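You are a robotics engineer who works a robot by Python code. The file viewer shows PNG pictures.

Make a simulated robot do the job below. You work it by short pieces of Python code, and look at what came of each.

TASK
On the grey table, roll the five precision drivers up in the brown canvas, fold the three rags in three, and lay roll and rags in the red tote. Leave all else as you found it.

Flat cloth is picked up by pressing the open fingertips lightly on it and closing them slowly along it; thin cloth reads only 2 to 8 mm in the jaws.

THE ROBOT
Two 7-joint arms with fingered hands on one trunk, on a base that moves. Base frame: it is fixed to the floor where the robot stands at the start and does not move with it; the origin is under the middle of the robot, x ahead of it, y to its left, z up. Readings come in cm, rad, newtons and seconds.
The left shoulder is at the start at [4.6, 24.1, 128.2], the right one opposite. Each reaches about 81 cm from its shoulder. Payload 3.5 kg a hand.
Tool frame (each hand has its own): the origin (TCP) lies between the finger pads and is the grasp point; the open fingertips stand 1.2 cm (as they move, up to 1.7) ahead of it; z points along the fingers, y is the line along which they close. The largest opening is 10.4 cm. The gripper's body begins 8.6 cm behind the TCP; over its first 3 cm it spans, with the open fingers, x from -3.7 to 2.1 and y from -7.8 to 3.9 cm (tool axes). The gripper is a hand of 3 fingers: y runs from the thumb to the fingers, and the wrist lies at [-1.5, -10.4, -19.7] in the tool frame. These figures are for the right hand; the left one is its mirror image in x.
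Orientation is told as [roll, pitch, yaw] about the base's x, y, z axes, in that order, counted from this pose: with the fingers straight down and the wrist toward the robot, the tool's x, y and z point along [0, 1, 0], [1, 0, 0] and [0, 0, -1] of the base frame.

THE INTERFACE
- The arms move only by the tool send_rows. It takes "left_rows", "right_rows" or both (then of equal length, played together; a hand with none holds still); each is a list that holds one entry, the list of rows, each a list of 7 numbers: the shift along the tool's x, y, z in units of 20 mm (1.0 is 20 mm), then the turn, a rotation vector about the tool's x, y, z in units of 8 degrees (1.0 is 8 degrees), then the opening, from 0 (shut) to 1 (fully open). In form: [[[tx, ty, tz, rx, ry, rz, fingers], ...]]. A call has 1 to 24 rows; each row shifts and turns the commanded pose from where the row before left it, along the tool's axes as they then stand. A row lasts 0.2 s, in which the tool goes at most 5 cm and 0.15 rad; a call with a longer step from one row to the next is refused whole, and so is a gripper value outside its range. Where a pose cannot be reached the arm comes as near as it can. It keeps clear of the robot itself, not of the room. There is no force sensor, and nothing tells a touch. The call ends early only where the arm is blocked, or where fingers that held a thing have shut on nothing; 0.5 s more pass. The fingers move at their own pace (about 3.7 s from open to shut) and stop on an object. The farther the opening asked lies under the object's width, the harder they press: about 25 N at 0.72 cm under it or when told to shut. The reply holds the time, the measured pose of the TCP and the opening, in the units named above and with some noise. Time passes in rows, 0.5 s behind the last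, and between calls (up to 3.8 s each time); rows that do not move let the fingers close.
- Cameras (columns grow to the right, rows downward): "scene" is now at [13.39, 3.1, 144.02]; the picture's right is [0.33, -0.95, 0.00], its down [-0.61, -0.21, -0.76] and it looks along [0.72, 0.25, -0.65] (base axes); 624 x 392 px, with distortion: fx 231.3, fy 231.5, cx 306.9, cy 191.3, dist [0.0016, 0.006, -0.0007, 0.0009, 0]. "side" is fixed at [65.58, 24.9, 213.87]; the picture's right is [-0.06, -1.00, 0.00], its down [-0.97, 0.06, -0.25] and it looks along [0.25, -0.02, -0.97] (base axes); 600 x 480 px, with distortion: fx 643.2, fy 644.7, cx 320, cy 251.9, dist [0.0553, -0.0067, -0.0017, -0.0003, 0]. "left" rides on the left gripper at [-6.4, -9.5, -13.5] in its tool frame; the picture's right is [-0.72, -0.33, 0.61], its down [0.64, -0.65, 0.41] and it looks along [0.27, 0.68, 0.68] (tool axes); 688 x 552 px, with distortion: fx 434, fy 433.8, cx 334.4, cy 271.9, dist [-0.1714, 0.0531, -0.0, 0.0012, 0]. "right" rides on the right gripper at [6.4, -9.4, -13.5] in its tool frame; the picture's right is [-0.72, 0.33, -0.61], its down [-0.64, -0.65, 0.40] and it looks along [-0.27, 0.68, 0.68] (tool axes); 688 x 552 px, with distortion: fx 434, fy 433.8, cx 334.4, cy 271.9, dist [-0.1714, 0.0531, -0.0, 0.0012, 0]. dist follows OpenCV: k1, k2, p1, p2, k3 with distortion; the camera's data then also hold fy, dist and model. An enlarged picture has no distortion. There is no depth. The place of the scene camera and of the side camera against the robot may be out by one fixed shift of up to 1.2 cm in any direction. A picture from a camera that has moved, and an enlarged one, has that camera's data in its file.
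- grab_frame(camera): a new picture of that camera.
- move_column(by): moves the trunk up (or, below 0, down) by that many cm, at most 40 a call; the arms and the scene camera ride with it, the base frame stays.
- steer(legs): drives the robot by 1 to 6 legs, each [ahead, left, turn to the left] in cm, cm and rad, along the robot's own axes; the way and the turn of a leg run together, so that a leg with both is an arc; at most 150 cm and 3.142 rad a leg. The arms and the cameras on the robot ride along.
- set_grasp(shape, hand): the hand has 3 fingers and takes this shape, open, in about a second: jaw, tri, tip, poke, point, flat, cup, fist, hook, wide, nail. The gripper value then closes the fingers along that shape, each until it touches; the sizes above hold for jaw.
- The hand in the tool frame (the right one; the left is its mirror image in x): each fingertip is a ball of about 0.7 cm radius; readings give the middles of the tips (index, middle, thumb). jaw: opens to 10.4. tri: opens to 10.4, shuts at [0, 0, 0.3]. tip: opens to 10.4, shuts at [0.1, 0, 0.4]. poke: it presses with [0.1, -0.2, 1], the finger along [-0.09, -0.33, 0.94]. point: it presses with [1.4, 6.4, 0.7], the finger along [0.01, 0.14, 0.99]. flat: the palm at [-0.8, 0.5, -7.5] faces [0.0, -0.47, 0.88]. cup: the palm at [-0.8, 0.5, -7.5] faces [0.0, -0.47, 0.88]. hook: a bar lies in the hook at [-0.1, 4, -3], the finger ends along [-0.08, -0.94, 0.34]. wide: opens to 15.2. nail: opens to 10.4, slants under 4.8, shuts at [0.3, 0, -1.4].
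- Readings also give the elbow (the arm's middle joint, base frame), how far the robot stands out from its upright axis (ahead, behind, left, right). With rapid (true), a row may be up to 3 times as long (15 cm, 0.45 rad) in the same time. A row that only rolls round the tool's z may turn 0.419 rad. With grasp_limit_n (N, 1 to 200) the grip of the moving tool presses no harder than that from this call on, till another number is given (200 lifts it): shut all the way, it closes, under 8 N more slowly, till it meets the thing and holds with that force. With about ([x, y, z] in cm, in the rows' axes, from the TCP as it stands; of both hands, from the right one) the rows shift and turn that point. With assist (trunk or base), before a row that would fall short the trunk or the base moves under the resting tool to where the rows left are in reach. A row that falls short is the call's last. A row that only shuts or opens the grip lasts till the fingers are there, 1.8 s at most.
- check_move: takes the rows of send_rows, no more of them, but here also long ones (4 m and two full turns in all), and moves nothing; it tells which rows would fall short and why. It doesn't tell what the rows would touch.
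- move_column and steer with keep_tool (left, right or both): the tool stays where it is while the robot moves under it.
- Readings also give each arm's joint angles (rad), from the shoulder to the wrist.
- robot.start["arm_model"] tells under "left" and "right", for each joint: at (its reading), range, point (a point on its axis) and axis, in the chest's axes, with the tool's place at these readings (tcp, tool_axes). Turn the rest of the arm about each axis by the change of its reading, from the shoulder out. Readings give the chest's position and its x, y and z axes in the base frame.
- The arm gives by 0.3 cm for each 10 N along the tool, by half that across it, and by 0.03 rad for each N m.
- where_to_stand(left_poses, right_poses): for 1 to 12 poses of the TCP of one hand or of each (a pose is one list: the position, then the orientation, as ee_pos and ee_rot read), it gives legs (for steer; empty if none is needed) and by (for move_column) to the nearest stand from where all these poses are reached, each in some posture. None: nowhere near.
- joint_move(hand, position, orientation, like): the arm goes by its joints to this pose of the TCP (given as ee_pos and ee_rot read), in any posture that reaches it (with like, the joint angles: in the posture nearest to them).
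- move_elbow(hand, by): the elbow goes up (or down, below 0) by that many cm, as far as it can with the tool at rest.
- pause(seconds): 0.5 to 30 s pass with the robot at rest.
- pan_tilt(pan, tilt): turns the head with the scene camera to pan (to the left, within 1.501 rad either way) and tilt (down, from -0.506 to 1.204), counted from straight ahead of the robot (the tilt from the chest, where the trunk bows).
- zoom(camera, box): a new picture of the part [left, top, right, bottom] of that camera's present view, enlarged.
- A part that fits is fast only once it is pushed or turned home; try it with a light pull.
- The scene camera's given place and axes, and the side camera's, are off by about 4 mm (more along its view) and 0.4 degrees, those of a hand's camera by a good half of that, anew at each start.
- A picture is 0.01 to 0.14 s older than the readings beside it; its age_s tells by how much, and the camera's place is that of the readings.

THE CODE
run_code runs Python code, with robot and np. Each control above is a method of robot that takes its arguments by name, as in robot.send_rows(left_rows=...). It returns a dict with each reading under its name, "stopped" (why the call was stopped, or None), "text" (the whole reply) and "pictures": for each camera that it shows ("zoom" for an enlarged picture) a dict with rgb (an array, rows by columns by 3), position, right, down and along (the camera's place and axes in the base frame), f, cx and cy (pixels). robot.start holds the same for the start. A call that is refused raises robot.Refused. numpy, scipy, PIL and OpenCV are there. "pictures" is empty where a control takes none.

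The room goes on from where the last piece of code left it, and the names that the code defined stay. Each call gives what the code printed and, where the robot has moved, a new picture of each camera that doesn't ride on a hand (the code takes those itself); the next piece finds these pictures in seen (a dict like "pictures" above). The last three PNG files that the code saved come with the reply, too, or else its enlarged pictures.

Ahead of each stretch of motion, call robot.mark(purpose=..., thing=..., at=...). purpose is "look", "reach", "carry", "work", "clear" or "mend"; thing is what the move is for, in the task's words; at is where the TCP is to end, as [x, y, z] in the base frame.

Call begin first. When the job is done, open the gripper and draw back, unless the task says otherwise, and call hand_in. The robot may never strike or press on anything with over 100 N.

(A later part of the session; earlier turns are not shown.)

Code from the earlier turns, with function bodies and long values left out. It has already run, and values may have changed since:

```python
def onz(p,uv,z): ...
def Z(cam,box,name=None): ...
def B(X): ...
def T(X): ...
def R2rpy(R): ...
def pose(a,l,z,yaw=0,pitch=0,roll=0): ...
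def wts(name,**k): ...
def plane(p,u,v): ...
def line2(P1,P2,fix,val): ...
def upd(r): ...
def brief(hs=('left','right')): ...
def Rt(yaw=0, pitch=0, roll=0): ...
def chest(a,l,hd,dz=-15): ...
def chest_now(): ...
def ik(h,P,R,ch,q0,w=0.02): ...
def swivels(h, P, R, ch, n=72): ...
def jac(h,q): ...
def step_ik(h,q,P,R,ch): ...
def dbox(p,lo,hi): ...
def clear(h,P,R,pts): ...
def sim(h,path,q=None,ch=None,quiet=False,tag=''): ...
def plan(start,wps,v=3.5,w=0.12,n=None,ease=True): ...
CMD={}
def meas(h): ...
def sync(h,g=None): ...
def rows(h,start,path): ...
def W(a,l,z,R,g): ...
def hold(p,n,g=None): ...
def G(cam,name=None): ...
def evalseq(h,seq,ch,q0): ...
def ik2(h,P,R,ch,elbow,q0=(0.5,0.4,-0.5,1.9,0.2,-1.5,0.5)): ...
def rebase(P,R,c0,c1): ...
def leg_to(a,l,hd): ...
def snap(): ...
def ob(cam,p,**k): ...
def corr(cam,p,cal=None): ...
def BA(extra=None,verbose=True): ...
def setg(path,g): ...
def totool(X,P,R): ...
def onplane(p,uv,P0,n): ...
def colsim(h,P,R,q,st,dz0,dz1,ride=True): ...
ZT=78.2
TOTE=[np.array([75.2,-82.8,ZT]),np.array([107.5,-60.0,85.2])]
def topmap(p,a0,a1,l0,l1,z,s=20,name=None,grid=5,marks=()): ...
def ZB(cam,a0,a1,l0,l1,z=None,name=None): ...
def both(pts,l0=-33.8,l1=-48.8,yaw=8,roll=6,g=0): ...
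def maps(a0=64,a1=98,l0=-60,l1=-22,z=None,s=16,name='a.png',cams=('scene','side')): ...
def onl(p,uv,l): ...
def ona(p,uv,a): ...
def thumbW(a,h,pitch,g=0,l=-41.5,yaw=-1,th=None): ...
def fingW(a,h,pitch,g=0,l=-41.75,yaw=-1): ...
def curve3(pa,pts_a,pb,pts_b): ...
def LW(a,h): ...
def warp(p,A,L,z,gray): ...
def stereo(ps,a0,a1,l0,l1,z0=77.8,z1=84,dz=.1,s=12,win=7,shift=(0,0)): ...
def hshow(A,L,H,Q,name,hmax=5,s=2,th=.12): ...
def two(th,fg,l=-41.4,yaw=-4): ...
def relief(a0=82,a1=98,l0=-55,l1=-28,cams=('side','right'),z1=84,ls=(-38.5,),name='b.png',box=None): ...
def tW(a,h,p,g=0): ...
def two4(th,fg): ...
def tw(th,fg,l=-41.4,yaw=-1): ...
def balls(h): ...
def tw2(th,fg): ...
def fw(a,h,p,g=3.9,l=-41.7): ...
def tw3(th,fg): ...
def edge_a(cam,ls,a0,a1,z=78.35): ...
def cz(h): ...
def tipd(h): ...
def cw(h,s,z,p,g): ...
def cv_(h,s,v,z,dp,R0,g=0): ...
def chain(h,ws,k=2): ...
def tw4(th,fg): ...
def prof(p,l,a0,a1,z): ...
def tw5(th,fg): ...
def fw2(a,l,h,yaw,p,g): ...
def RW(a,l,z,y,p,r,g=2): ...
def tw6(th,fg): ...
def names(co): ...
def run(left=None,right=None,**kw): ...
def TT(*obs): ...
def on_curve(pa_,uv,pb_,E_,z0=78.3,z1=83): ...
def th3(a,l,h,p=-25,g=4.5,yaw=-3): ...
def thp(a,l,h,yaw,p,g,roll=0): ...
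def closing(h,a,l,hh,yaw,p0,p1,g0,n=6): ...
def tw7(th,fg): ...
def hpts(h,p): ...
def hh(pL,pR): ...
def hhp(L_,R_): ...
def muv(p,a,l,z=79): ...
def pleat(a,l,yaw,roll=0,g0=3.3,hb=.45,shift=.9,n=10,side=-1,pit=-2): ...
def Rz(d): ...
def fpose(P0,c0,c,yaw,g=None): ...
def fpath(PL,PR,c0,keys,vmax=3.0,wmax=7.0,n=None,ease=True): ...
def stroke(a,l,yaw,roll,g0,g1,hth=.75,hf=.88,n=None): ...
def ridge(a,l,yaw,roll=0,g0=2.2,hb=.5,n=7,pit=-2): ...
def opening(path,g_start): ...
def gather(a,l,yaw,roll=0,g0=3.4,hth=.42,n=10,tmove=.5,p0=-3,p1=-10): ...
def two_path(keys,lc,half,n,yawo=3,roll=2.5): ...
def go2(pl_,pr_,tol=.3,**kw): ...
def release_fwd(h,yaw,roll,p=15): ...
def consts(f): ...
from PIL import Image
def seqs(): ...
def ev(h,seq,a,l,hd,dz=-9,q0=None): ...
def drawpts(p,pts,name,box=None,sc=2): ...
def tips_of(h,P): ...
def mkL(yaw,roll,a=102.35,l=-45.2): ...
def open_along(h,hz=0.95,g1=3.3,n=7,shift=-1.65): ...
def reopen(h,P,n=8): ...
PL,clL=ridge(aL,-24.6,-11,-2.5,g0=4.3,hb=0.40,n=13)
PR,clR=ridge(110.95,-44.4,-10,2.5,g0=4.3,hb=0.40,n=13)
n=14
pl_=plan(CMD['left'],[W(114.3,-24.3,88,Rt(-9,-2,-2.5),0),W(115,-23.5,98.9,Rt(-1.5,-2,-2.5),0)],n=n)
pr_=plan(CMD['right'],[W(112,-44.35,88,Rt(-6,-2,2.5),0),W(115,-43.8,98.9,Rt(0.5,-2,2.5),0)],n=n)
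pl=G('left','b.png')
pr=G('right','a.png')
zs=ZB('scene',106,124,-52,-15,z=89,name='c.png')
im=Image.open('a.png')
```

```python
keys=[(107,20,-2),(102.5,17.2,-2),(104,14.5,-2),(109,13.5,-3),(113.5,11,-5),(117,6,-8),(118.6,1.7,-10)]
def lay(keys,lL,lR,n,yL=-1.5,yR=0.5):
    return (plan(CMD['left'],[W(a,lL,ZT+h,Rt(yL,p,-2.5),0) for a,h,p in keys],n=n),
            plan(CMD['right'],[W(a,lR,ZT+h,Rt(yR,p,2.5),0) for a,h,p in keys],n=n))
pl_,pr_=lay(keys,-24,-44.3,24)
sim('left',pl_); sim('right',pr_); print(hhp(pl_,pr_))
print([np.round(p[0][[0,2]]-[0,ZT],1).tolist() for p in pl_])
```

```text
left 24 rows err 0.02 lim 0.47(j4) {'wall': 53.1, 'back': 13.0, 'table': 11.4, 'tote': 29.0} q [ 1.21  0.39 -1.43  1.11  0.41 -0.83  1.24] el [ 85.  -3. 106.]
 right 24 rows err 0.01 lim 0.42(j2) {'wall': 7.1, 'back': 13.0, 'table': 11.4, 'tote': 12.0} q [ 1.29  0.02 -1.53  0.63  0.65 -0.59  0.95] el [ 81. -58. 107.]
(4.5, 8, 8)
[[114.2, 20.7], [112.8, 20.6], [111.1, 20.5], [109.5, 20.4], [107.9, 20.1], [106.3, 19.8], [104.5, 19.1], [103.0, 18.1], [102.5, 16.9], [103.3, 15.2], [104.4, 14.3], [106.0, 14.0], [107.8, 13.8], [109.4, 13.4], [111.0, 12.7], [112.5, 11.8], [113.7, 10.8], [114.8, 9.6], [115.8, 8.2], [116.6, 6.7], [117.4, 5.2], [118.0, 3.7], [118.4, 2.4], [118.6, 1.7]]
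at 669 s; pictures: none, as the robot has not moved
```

```python
keys=[(119.5,19.5,-16),(120.5,16.6,-20),(117.5,14.0,-15),(113,12.6,-9),(107.5,10.6,-3),(103.3,9.2,0),(100.7,8.5,0)]
pl_,pr_=lay(keys,-23.7,-44.1,22)
robot.mark(purpose='work',thing='teal rag',at=B([100.7,-23.7,86.7]).tolist())
go2(pl_,pr_); brief()
pl=G('left','b.png'); pr=G('right','a.png')
maps(94,122,-54,-14,s=18,name='m.png')
```

```text
right 22 rows err 0.02 lim 0.62(j2) {'wall': 7.5, 'back': 13.4, 'table': 19.7, 'tote': 17.5} q [ 1.33  0.5  -1.53  1.81  0.61 -1.26  1.32] el [ 78. -71. 109.]
 left 22 rows err 0.02 lim 0.50(j4) {'wall': 53.3, 'back': 13.3, 'table': 19.7, 'tote': 32.1} q [ 1.2   0.7  -1.41  2.01  0.52 -1.42  1.43] el [ 83.   6. 107.]
hh (4.5, 8, 8)
left at [100.7  -23.7   86.72] err [-0.    0.    0.02] rot [ 0.3 -0.  -0.1] w 1.18
right at [100.73 -44.1   86.7 ] err [ 0.03 -0.    0.  ] rot [ 0.2  0.  -0.2] w 1.11
[1.42 1.93] [1.62 2.16]
left T [100.7  -23.7   86.72] rpy [-2.2  0.  -1.6] w 1.18 elbow [ 83.   6. 108.] q [1.211, 0.702, -1.422, 2.007, 0.524, -1.417, 1.436] tips [[-0.48, 0.88, 0.18], [1.06, 1.02, 0.2], [-0.13, -0.48, -0.01]]
right T [100.73 -44.1   86.7 ] rpy [2.7 0.  0.3] w 1.11 elbow [ 78. -71. 109.] q [1.335, 0.497, -1.536, 1.805, 0.609, -1.257, 1.323] tips [[0.66, 0.86, 0.23], [-1.13, 1.1, 0.31], [0.11, -0.66, 0.14]]
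t 673.6 base [ 49.15 -31.66] -6.8 chest [ 54.11 -32.31 119.43] bow 7.9 out [58.0, 24.0, 48.0, 42.0] stopped None
at 674 s; pictures: scene, side, b.png, a.png, m.png
```

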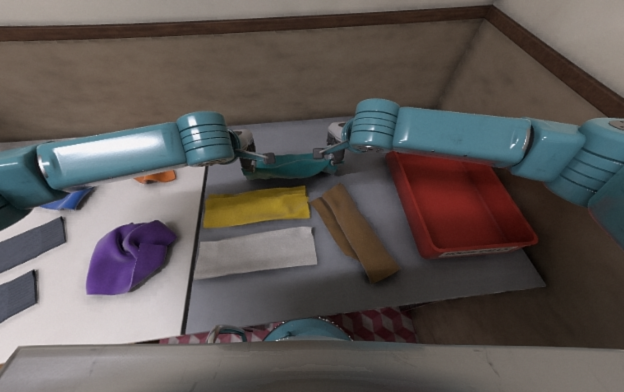

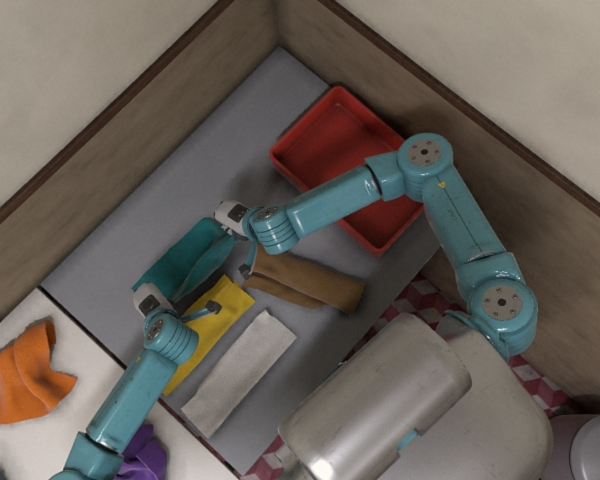

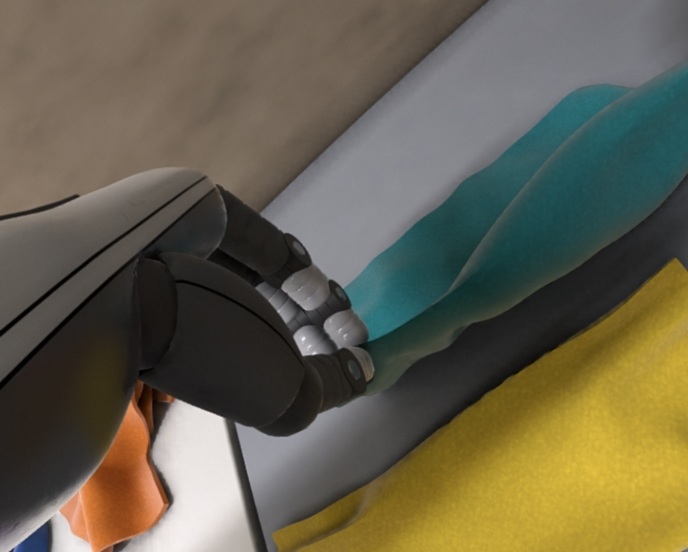

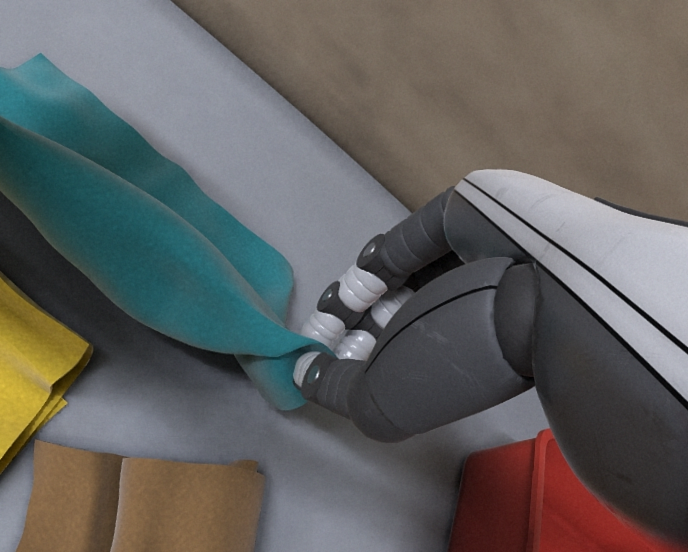

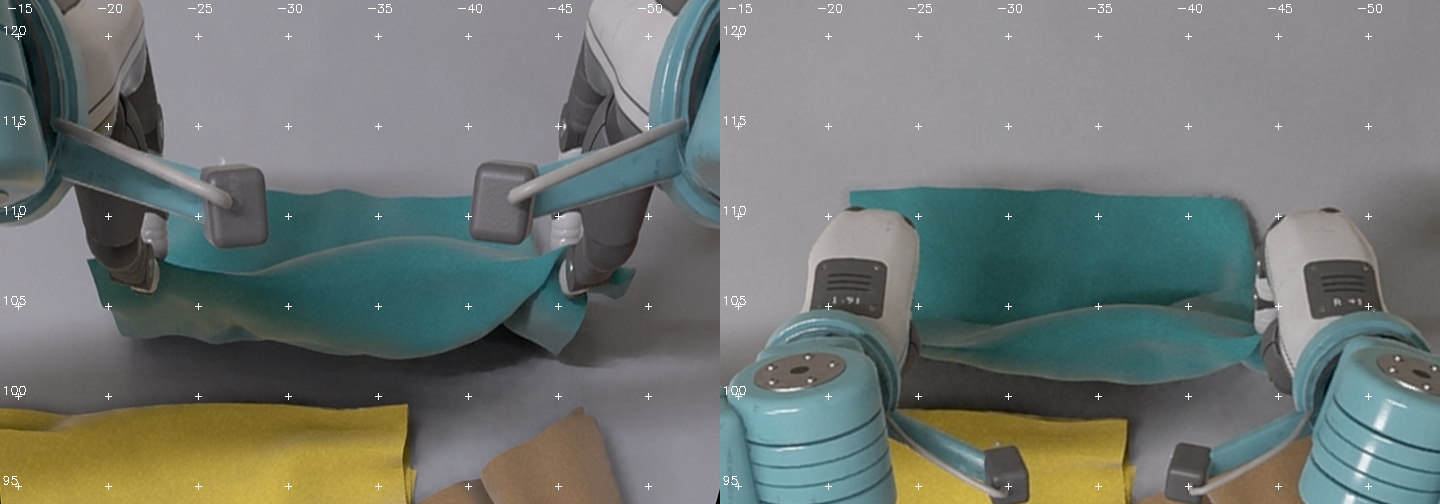

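```python
def lay2(keys,n,lL=-23.7,lR=-44.1,yL=-1.5,yR=0.5,dh=0):
    return (plan(CMD['left'],[W(a,lL+d,ZT+h+dh,Rt(yL,p,-2.5),0) for a,d,h,p in keys],n=n),
            plan(CMD['right'],[W(a,lR+d,ZT+h,Rt(yR,p,2.5),0) for a,d,h,p in keys],n=n))
robot.mark(purpose='mend',thing='teal rag',at=B([112,-45.6,94]).tolist())
pl_,pr_=lay2([(104.5,0,11.3,-1),(109,-1,14.3,-3),(112,-1.5,15.8,-4)],9)
go2(pl_,pr_); brief()
pl=G('left','b.png'); pr=G('right','a.png')
zs=ZB('scene',104,122,-54,-17,z=86,name='c.png')
```

```text
right 9 rows err 0.01 lim 0.73(j4) {'wall': 7.6, 'back': 18.1, 'table': 20.2, 'tote': 17.9} q [ 1.49  0.37 -1.45  1.39  0.8  -1.12  1.03] el [ 81. -68. 113.]
 left 9 rows err 0.01 lim 0.52(j4) {'wall': 51.9, 'back': 18.1, 'table': 20.2, 'tote': 32.3} q [ 1.4   0.56 -1.34  1.63  0.67 -1.31  1.2 ] el [ 86.   2. 111.]
hh (4.6, 8, 8)
left at [112.06 -25.17  94.02] err [0.06 0.03 0.02] rot [-0.1 -0.1 -0.1] w 1.18
right at [112.01 -45.59  93.98] err [ 0.01  0.01 -0.02] rot [ 0.  -0.1 -0.2] w 1.11
[1.42 1.93] [1.62 2.05]
left T [112.06 -25.17  94.02] rpy [-2.6 -4.1 -1.6] w 1.18 elbow [ 86.   2. 112.] q [1.41, 0.564, -1.356, 1.63, 0.681, -1.3, 1.206] tips [[-0.48, 0.88, 0.18], [1.06, 1.02, 0.2], [-0.13, -0.48, -0.01]]
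right T [112.01 -45.59  93.98] rpy [ 2.5 -4.1  0.3] w 1.11 elbow [ 81. -68. 113.] q [1.494, 0.367, -1.449, 1.395, 0.794, -1.121, 1.035] tips [[0.66, 0.86, 0.23], [-1.08, 1.0, 0.26], [0.11, -0.66, 0.14]]
t 676.5 base [ 49.14 -31.66] -6.8 chest [ 54.13 -32.31 119.34] bow 7.9 out [69.0, 24.0, 45.0, 39.0] stopped None
at 677 s; pictures: scene, side, b.png, a.png, c.png
```

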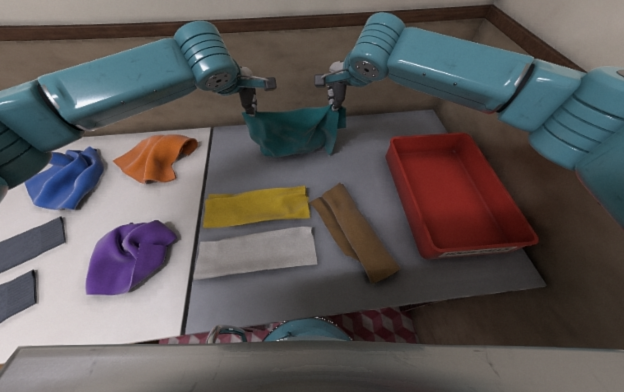

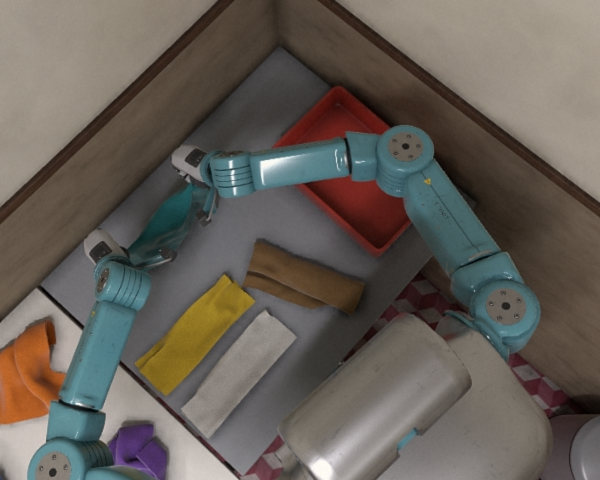

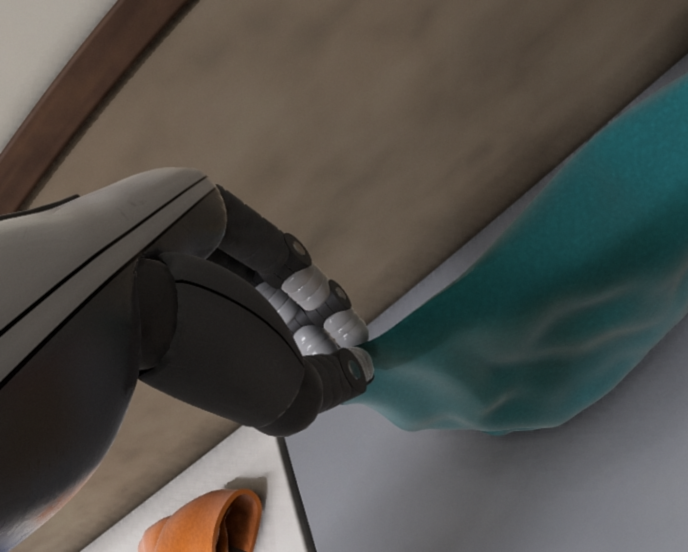

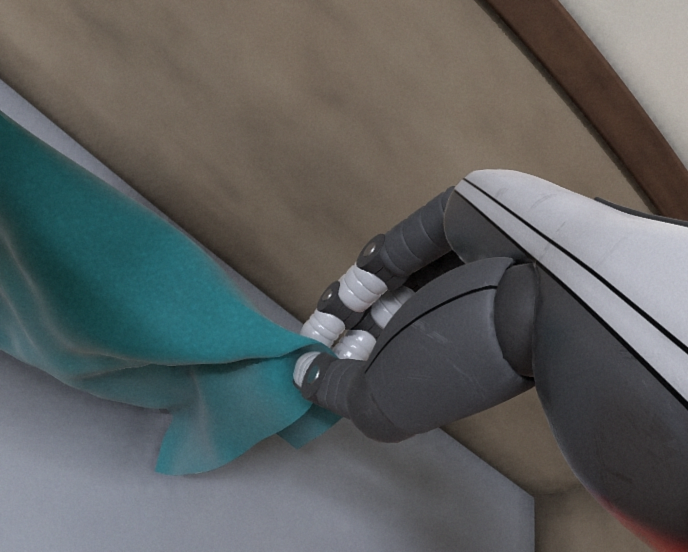

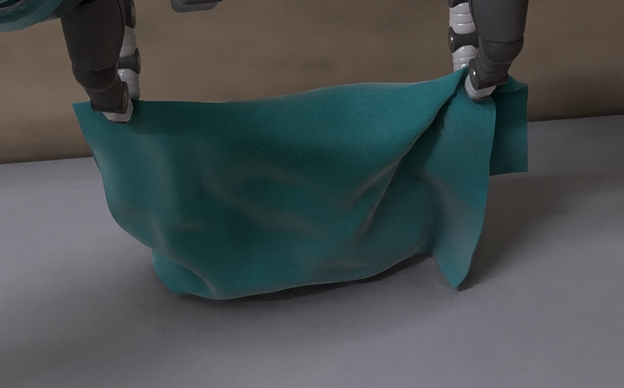

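```python
robot.mark(purpose='work',thing='teal rag',at=B([100.7,-13.5,86.7]).tolist())
pl_,pr_=lay2([(112.2,1,14.0,-4),(112,5,13,-4),(109.5,8.5,11.8,-3),(105,10.2,9.9,-1),(100.9,10.3,8.5,0)],17)
go2(pl_,pr_); brief()
pl=G('left','b.png'); pr=G('right','a.png')
maps(94,122,-46,-6,s=18,name='m.png')
```

```text
right 17 rows err 0.02 lim 0.53(j2) {'wall': 11.2, 'back': 17.9, 'table': 19.7, 'tote': 17.2} q [ 1.35  0.18 -1.56  1.62  0.59 -1.35  1.41] el [ 81. -62. 108.]
 left 17 rows err 0.02 lim 0.42(j4) {'wall': 52.3, 'back': 17.9, 'table': 19.7, 'tote': 34.5} q [ 1.18  1.03 -1.4   2.09  0.59 -1.2   1.32] el [ 78.  14. 111.]
hh (4.6, 8, 8)
left at [100.91 -13.36  86.66] err [ 0.01  0.04 -0.04] rot [ 0.2 -0.  -0.1] w 1.18
right at [100.88 -33.78  86.68] err [-0.02  0.02 -0.02] rot [ 0.2  0.2 -0.1] w 1.11
[1.42 1.93] [1.62 2.13]
left T [100.91 -13.36  86.66] rpy [-2.3  0.  -1.6] w 1.18 elbow [ 77.  14. 110.] q [1.161, 1.03, -1.375, 2.093, 0.581, -1.206, 1.307] tips [[-0.48, 0.88, 0.18], [1.06, 1.02, 0.2], [-0.13, -0.48, -0.01]]
right T [100.88 -33.78  86.68] rpy [2.7 0.2 0.4] w 1.11 elbow [ 81. -63. 109.] q [1.363, 0.183, -1.58, 1.614, 0.602, -1.337, 1.424] tips [[0.66, 0.86, 0.23], [-1.13, 1.07, 0.3], [0.11, -0.66, 0.14]]
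t 681.2 base [ 49.14 -31.66] -6.8 chest [ 54.13 -32.32 119.34] bow 7.9 out [57.0, 24.0, 55.0, 32.0] stopped None
at 681 s; pictures: scene, side, b.png, a.png, m.png
```

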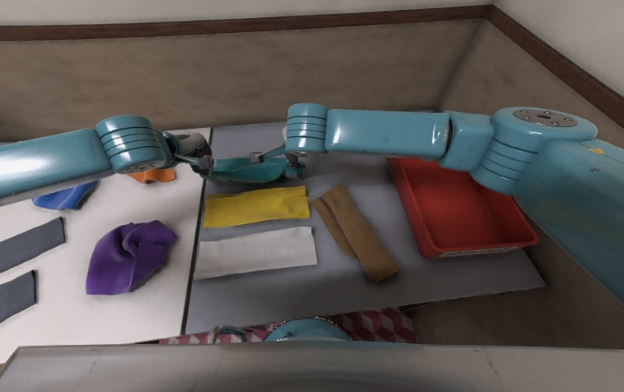

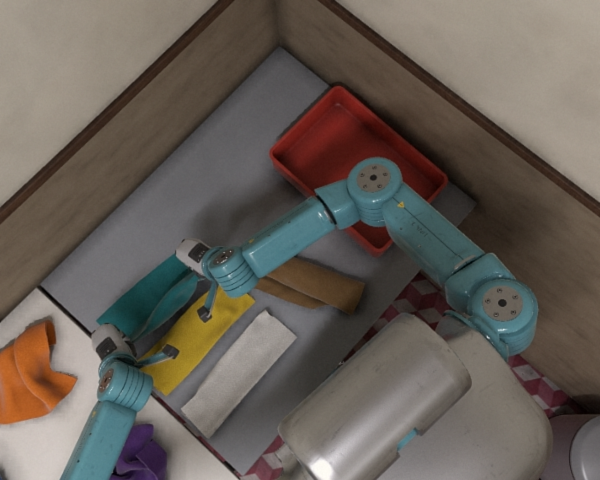

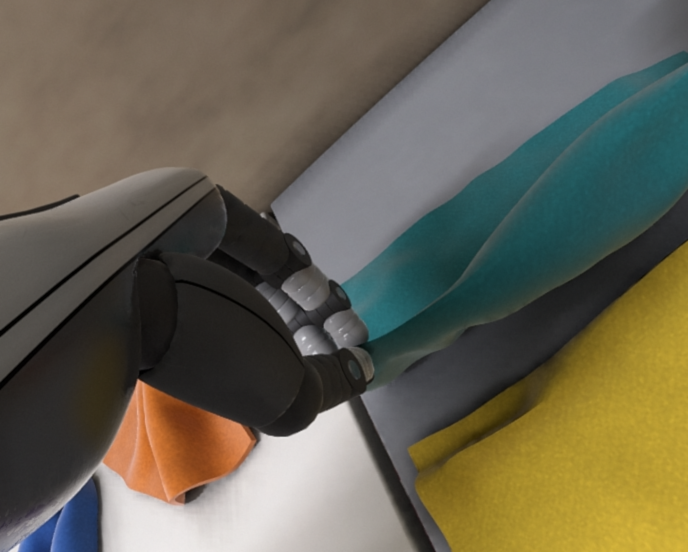

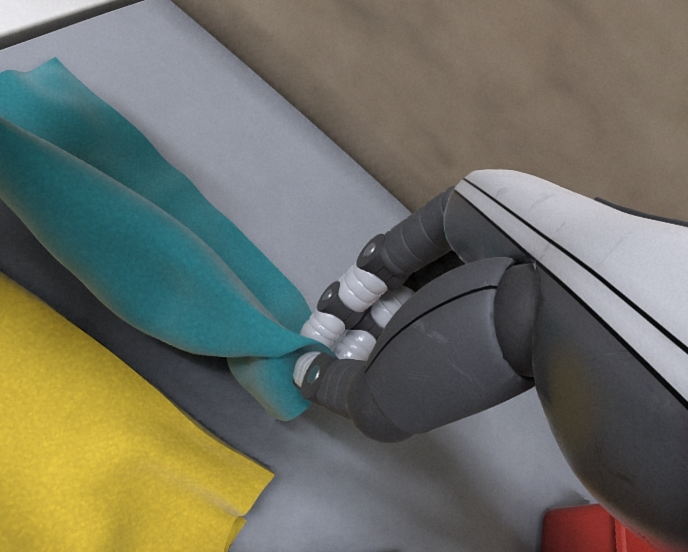

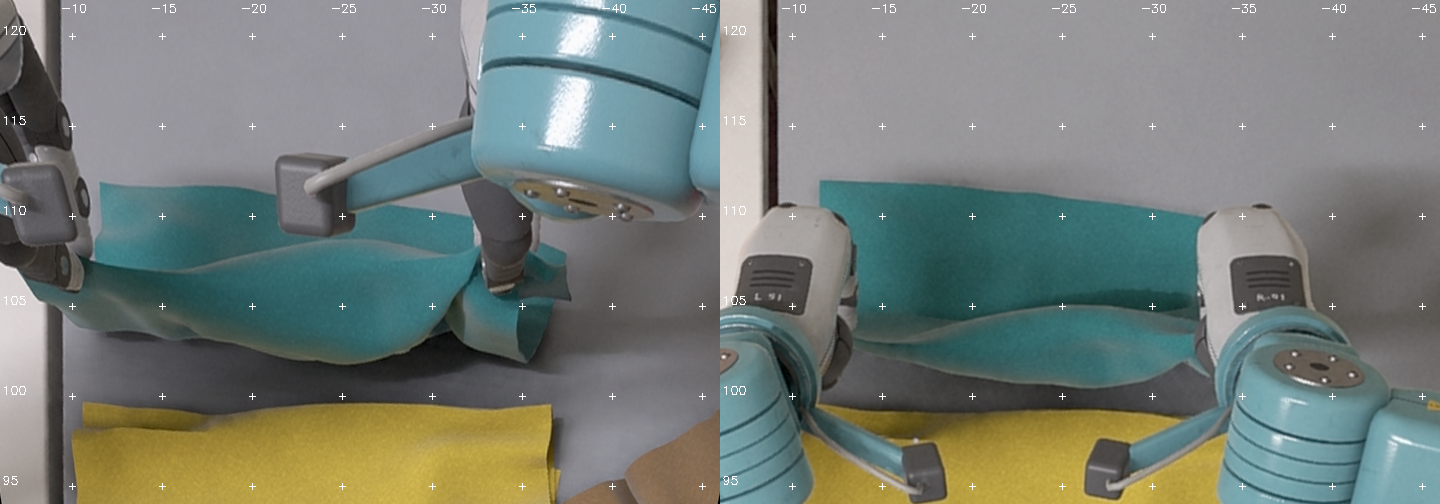

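```python
print(np.round(T(onz(pl,(686,52),ZT+0.2)),1),np.round(T(onz(pr,(56,57),ZT+0.2)),1),np.round(T(onz(pr,(300,292),ZT+0.2)),1))
robot.mark(purpose='work',thing='teal rag',at=B([110.6,-13.7,79.85]).tolist())
kL=[(103.4,8.7,2),(106,7.9,6),(108.5,5.8,10),(110,3.4,13),(110.6,1.65,15)]
kR=[(102.3,8.5,2),(104.6,7.6,6),(106.9,5.5,10),(108.2,3.3,13),(108.8,1.65,15)]
n=14
pl_=plan(CMD['left'],[W(a,-13.4-0.5*i/4,ZT+h,Rt(-4,p,-2.5),0) for i,(a,h,p) in enumerate(kL)],n=n)
pr_=plan(CMD['right'],[W(a,-33.8-0.45*i/4,ZT+h,Rt(-2,p,2.5),0) for i,(a,h,p) in enumerate(kR)],n=n)
go2(pl_,pr_); brief()
pl=G('left','b.png'); pr=G('right','a.png')
maps(94,122,-46,-6,s=18,name='m.png')
```

```text
[107.7 -37.6  78.4] [111.9 -11.4  78.4] [109.7 -33.9  78.4]
 right 14 rows err 0.01 lim 0.22(j2) {'wall': 16.6, 'back': 16.2, 'table': 14.2, 'tote': 17.7} q [ 1.33 -0.18 -1.48  0.6   0.96 -1.05  0.84] el [ 81. -51. 108.]
 left 14 rows err 0.02 lim 0.44(j4) {'wall': 63.3, 'back': 14.2, 'table': 14.2, 'tote': 39.8} q [ 1.25  0.67 -1.39  1.28  1.02 -1.04  0.77] el [ 84.   5. 108.]
hh (4.5, 8, 8)
left at [110.61 -13.84  79.8 ] err [ 0.01  0.06 -0.05] rot [ 0.1  0.  -0.1] w 1.18
right at [108.72 -34.22  79.83] err [-0.08  0.03 -0.02] rot [0.2 0.  0.2] w 1.11
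[1.42 1.93] [1.62 2.09]
left T [110.61 -13.84  79.8 ] rpy [-2.4 15.  -4.1] w 1.18 elbow [ 84.   5. 108.] q [1.243, 0.667, -1.386, 1.274, 1.016, -1.044, 0.763] tips [[-0.48, 0.88, 0.18], [1.06, 1.02, 0.2], [-0.13, -0.48, -0.01]]
right T [108.72 -34.22  79.83] rpy [ 2.7 15.  -1.8] w 1.11 elbow [ 81. -52. 108.] q [1.316, -0.178, -1.45, 0.614, 0.937, -1.058, 0.831] tips [[0.66, 0.86, 0.23], [-1.08, 1.05, 0.28], [0.11, -0.66, 0.14]]
t 684.6 base [ 49.14 -31.66] -6.8 chest [ 54.11 -32.32 119.37] bow 7.9 out [66.0, 24.0, 47.0, 30.0] stopped None
at 685 s; pictures: scene, side, b.png, a.png, m.png
```

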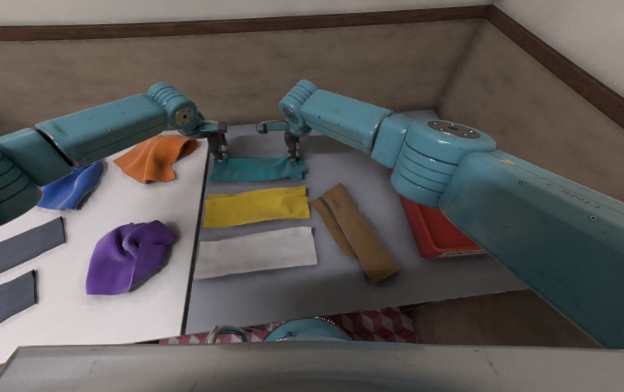

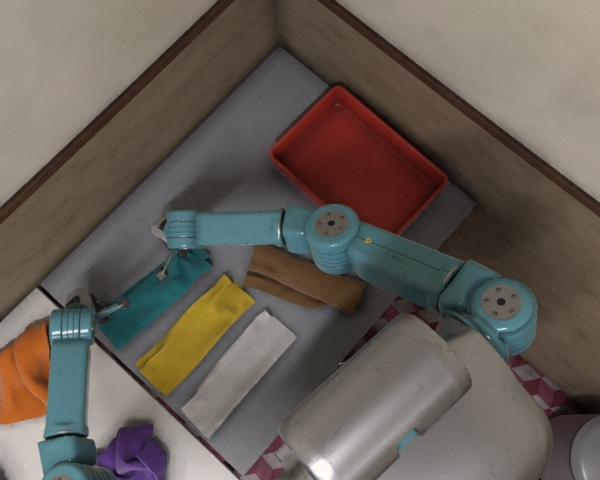

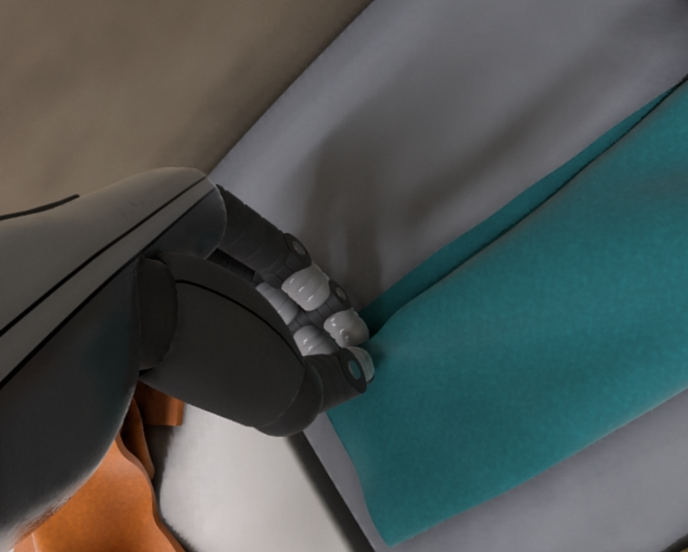

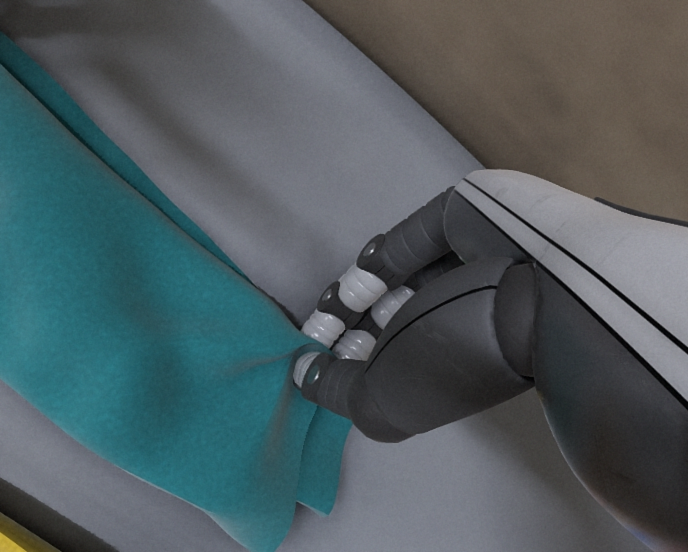

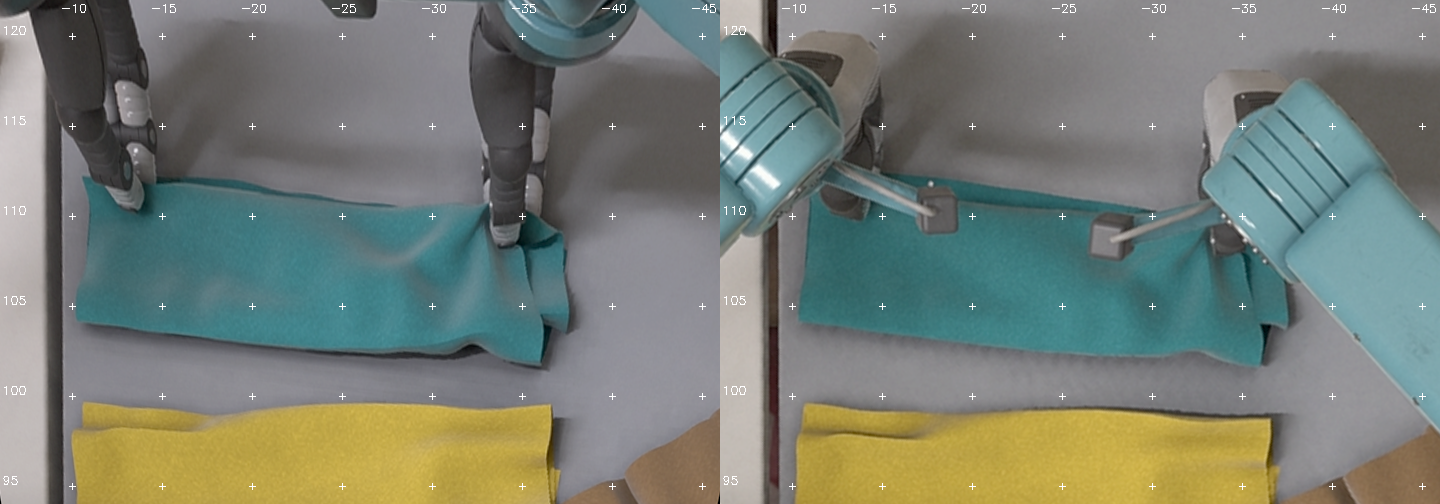

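```python
robot.mark(purpose='clear',thing='teal rag',at=B([115.5,-14,84.8]).tolist())
sv={h:CMD[h] for h in ('left','right')}
eL=plan(CMD['left'],[W(112.0,-13.95,ZT+1.6,Rt(-4,15,-2.5),0)],n=2,ease=False)
eR=plan(CMD['right'],[W(109.7,-34.3,ZT+1.6,Rt(-2,15,2.5),0)],n=2,ease=False)
CMD['left']=eL[-1]; CMD['right']=eR[-1]
pl_=eL+release_fwd('left',-4,-2.5); pr_=eR+release_fwd('right',-2,2.5)
CMD.update(sv)
pl_=[(p,R,max(g,1.5) if i>=2 else g) for i,(p,R,g) in enumerate(pl_)]
pr_=[(p,R,max(g,1.5) if i>=2 else g) for i,(p,R,g) in enumerate(pr_)]
go2(pl_,pr_); brief()
pl=G('left','b.png'); pr=G('right','a.png')
maps(72,122,-50,-6,s=14,name='m.png')
```

```text
right 8 rows err 0.02 lim 0.09(j2) {'wall': 22.4, 'back': 14.9, 'table': 14.1, 'tote': 18.0} q [ 1.37 -0.05 -1.55  0.92  0.64 -0.98  1.17] el [ 82. -56. 109.]
 left 8 rows err 0.02 lim 0.97(j6) {'wall': 63.2, 'back': 12.4, 'table': 14.1, 'tote': 39.7} q [ 1.25  0.74 -1.36  1.43  0.7  -0.9   0.98] el [ 83.   7. 109.]
hh (4.5, 8, 8)
left at [115.66 -14.18  84.83] err [0.07 0.02 0.03] rot [-0.  -0.2 -0.1] w 3.15
right at [113.24 -34.41  84.79] err [-0.06  0.02 -0.01] rot [ 0.1 -0.1  0.1] w 3.37
[4.94 4.9 ] [4.74 4.89]
left T [115.66 -14.18  84.83] rpy [-2.5 -4.2 -4.1] w 3.15 elbow [ 83.   7. 109.] q [1.255, 0.738, -1.375, 1.426, 0.698, -0.89, 0.984] tips [[-0.63, 2.36, 0.45], [1.08, 2.26, 0.41], [0.06, -2.53, 0.27]]
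right T [113.24 -34.41  84.79] rpy [ 2.6 -4.1 -1.9] w 3.37 elbow [ 82. -56. 110.] q [1.384, -0.045, -1.58, 0.932, 0.658, -0.976, 1.189] tips [[0.57, 2.3, 0.35], [-1.11, 2.37, 0.35], [-0.04, -2.4, 0.31]]
t 686.5 base [ 49.14 -31.66] -6.8 chest [ 54.11 -32.32 119.37] bow 7.9 out [70.0, 24.0, 49.0, 30.0] stopped None
at 687 s; pictures: scene, side, b.png, a.png, m.png
```

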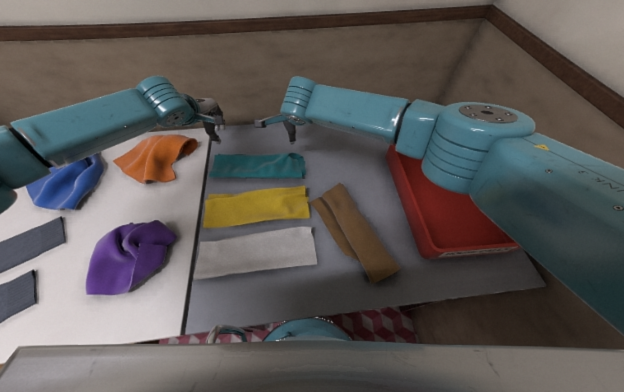

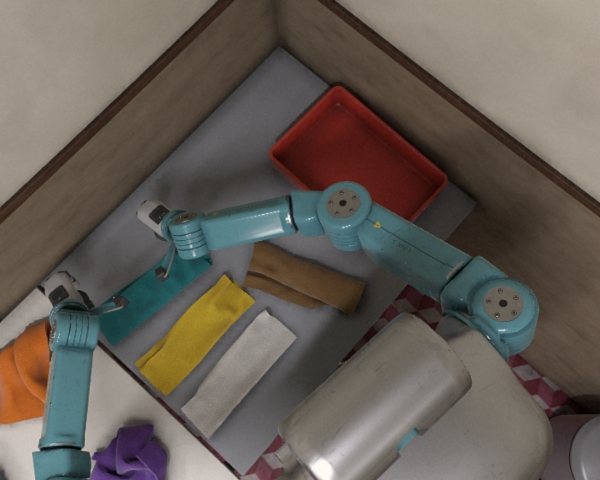

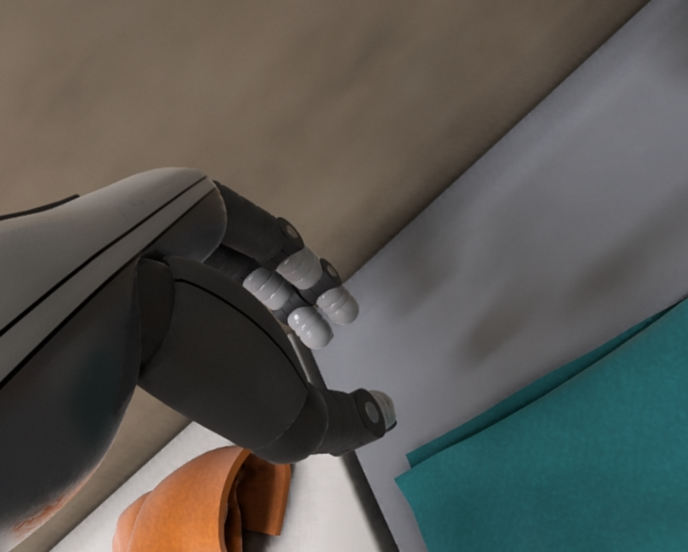

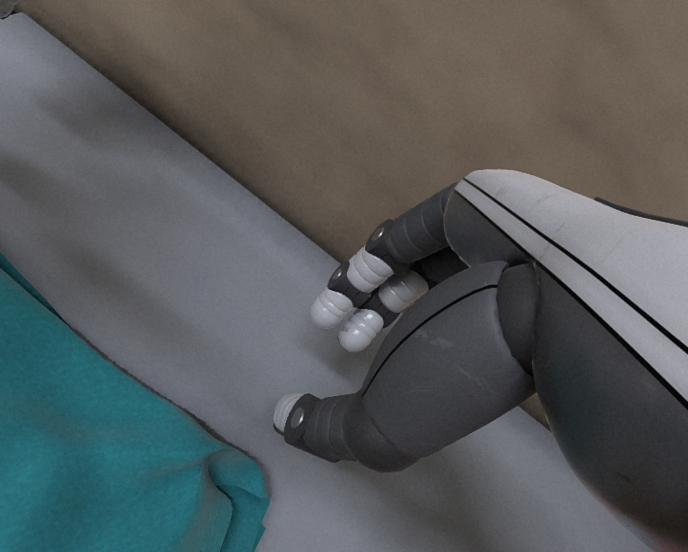

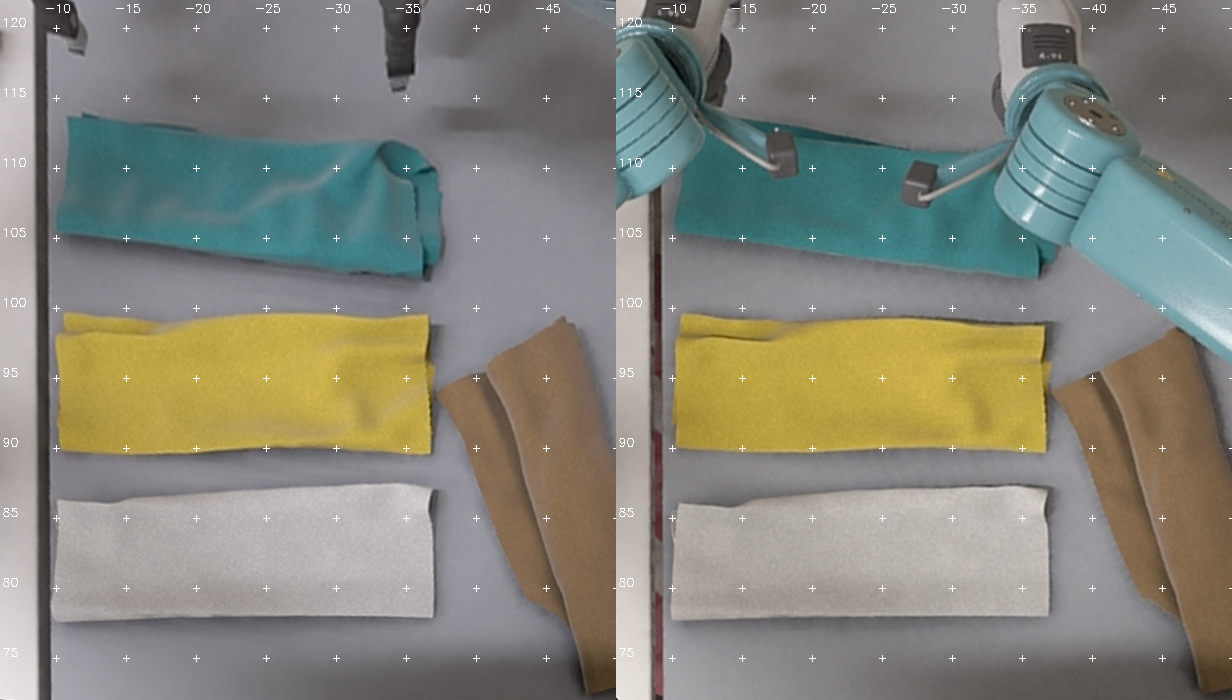

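```python
print(TOTE); 
for nm in ['TH','FG','HS']:
    print(nm, globals().get(nm))
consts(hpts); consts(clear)
X=hpts('right',W(0,0,0,Rt(0,0,0),3.3))
print(X)
zt=ZB('side',73,111,-86,-58,name='a.png')
im=Image.open('a.png'); im.resize((im.width*2,im.height*2),Image.LANCZOS).save('a.png')
```

```text
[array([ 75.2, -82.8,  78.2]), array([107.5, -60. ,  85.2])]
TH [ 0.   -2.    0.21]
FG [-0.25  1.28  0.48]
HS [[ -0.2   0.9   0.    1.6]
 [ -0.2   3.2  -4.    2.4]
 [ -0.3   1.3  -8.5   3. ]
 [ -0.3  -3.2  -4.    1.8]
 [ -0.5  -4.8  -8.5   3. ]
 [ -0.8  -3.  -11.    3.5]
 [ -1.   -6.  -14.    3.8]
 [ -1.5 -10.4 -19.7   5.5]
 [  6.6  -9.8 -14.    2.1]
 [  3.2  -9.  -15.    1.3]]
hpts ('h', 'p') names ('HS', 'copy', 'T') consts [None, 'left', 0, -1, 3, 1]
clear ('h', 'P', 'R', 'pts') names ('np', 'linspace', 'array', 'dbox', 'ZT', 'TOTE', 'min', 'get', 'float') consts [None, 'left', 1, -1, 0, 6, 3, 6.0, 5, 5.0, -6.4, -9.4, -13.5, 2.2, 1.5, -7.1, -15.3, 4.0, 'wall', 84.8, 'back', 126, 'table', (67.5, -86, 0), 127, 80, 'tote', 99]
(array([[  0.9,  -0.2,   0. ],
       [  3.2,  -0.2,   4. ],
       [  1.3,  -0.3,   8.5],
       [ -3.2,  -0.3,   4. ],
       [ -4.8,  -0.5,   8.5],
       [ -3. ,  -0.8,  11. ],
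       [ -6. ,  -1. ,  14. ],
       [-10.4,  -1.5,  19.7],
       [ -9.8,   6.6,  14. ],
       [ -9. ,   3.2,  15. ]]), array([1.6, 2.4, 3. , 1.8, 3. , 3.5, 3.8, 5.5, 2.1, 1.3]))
at 687 s; pictures: a.png
```

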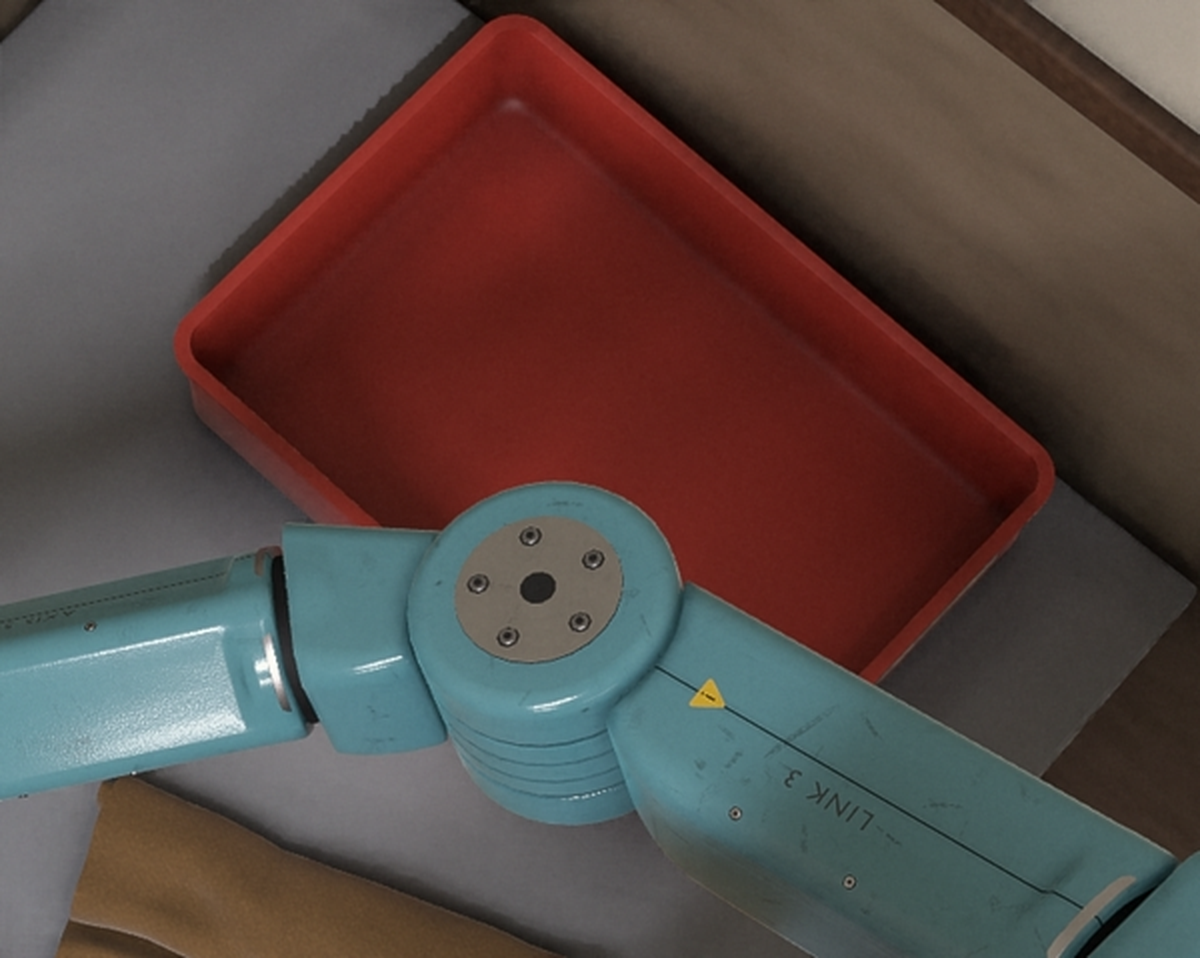

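```python
def q(uv,z): return np.round(T(onz(zt,(uv[0]/2,uv[1]/2),z)),1)
print('outer rim: far',q((300,199),85.2),q((440,63),85.2),' right',q((600,74),85.2),q((1000,412),85.2),' near',q((960,598),85.2),q((890,668),85.2),' left',q((250,437),85.2),q((330,509),85.2))
print('inner rim: far',q((310,211),85.2),q((450,76),85.2),' right',q((590,86),85.2),q((990,424),85.2),' near',q((950,586),85.2),q((875,662),85.2),' left',q((262,426),85.2),q((345,499),85.2))
for z in (78.8,79.5):
    print('floor z',z,'corner',q((512,103),z),'right edge',q((600,180),z),q((940,463),z),'far edge',q((400,207),z),q((260,340),z),'near right',q((990,510),z))
print('base outer left',q((200,417),78.2),q((300,510),78.2),'near',q((1010,548),78.2),q((930,632),78.2))
```

```text
outer rim: far [108.4 -70.3  85.2] [108.1 -79.3  85.2]  right [102.5 -83.6  85.2] [ 79.1 -82.8  85.2]  near [ 75.1 -75.2  85.2] [ 75.3 -70.8  85.2]  left [102.6 -60.6  85.2] [ 97.8 -60.4  85.2]
inner rim: far [107.7 -70.2  85.2] [107.4 -79.1  85.2]  right [102.4 -82.8  85.2] [ 79.1 -82.1  85.2]  near [ 75.7 -75.3  85.2] [ 76.  -70.6  85.2]  left [102.5 -61.3  85.2] [ 97.6 -61.2  85.2]
floor z 78.8 corner [106.5 -82.5  78.8] right edge [100.9 -82.3  78.8] [ 80.4 -81.9  78.8] far edge [106.9 -75.1  78.8] [107.3 -66.   78.8] near right [ 77.3 -81.6  78.8]
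floor z 79.5 corner [106.3 -82.2  79.5] right edge [100.7 -82.   79.5] [ 80.3 -81.6  79.5] far edge [106.7 -74.9  79.5] [107.1 -65.8  79.5] near right [ 77.2 -81.3  79.5]
base outer left [107.  -61.6  78.2] [100.6 -61.3  78.2] near [ 75.5 -81.   78.2] [ 75.7 -75.6  78.2]
at 687 s; pictures: none, as the robot has not moved
```

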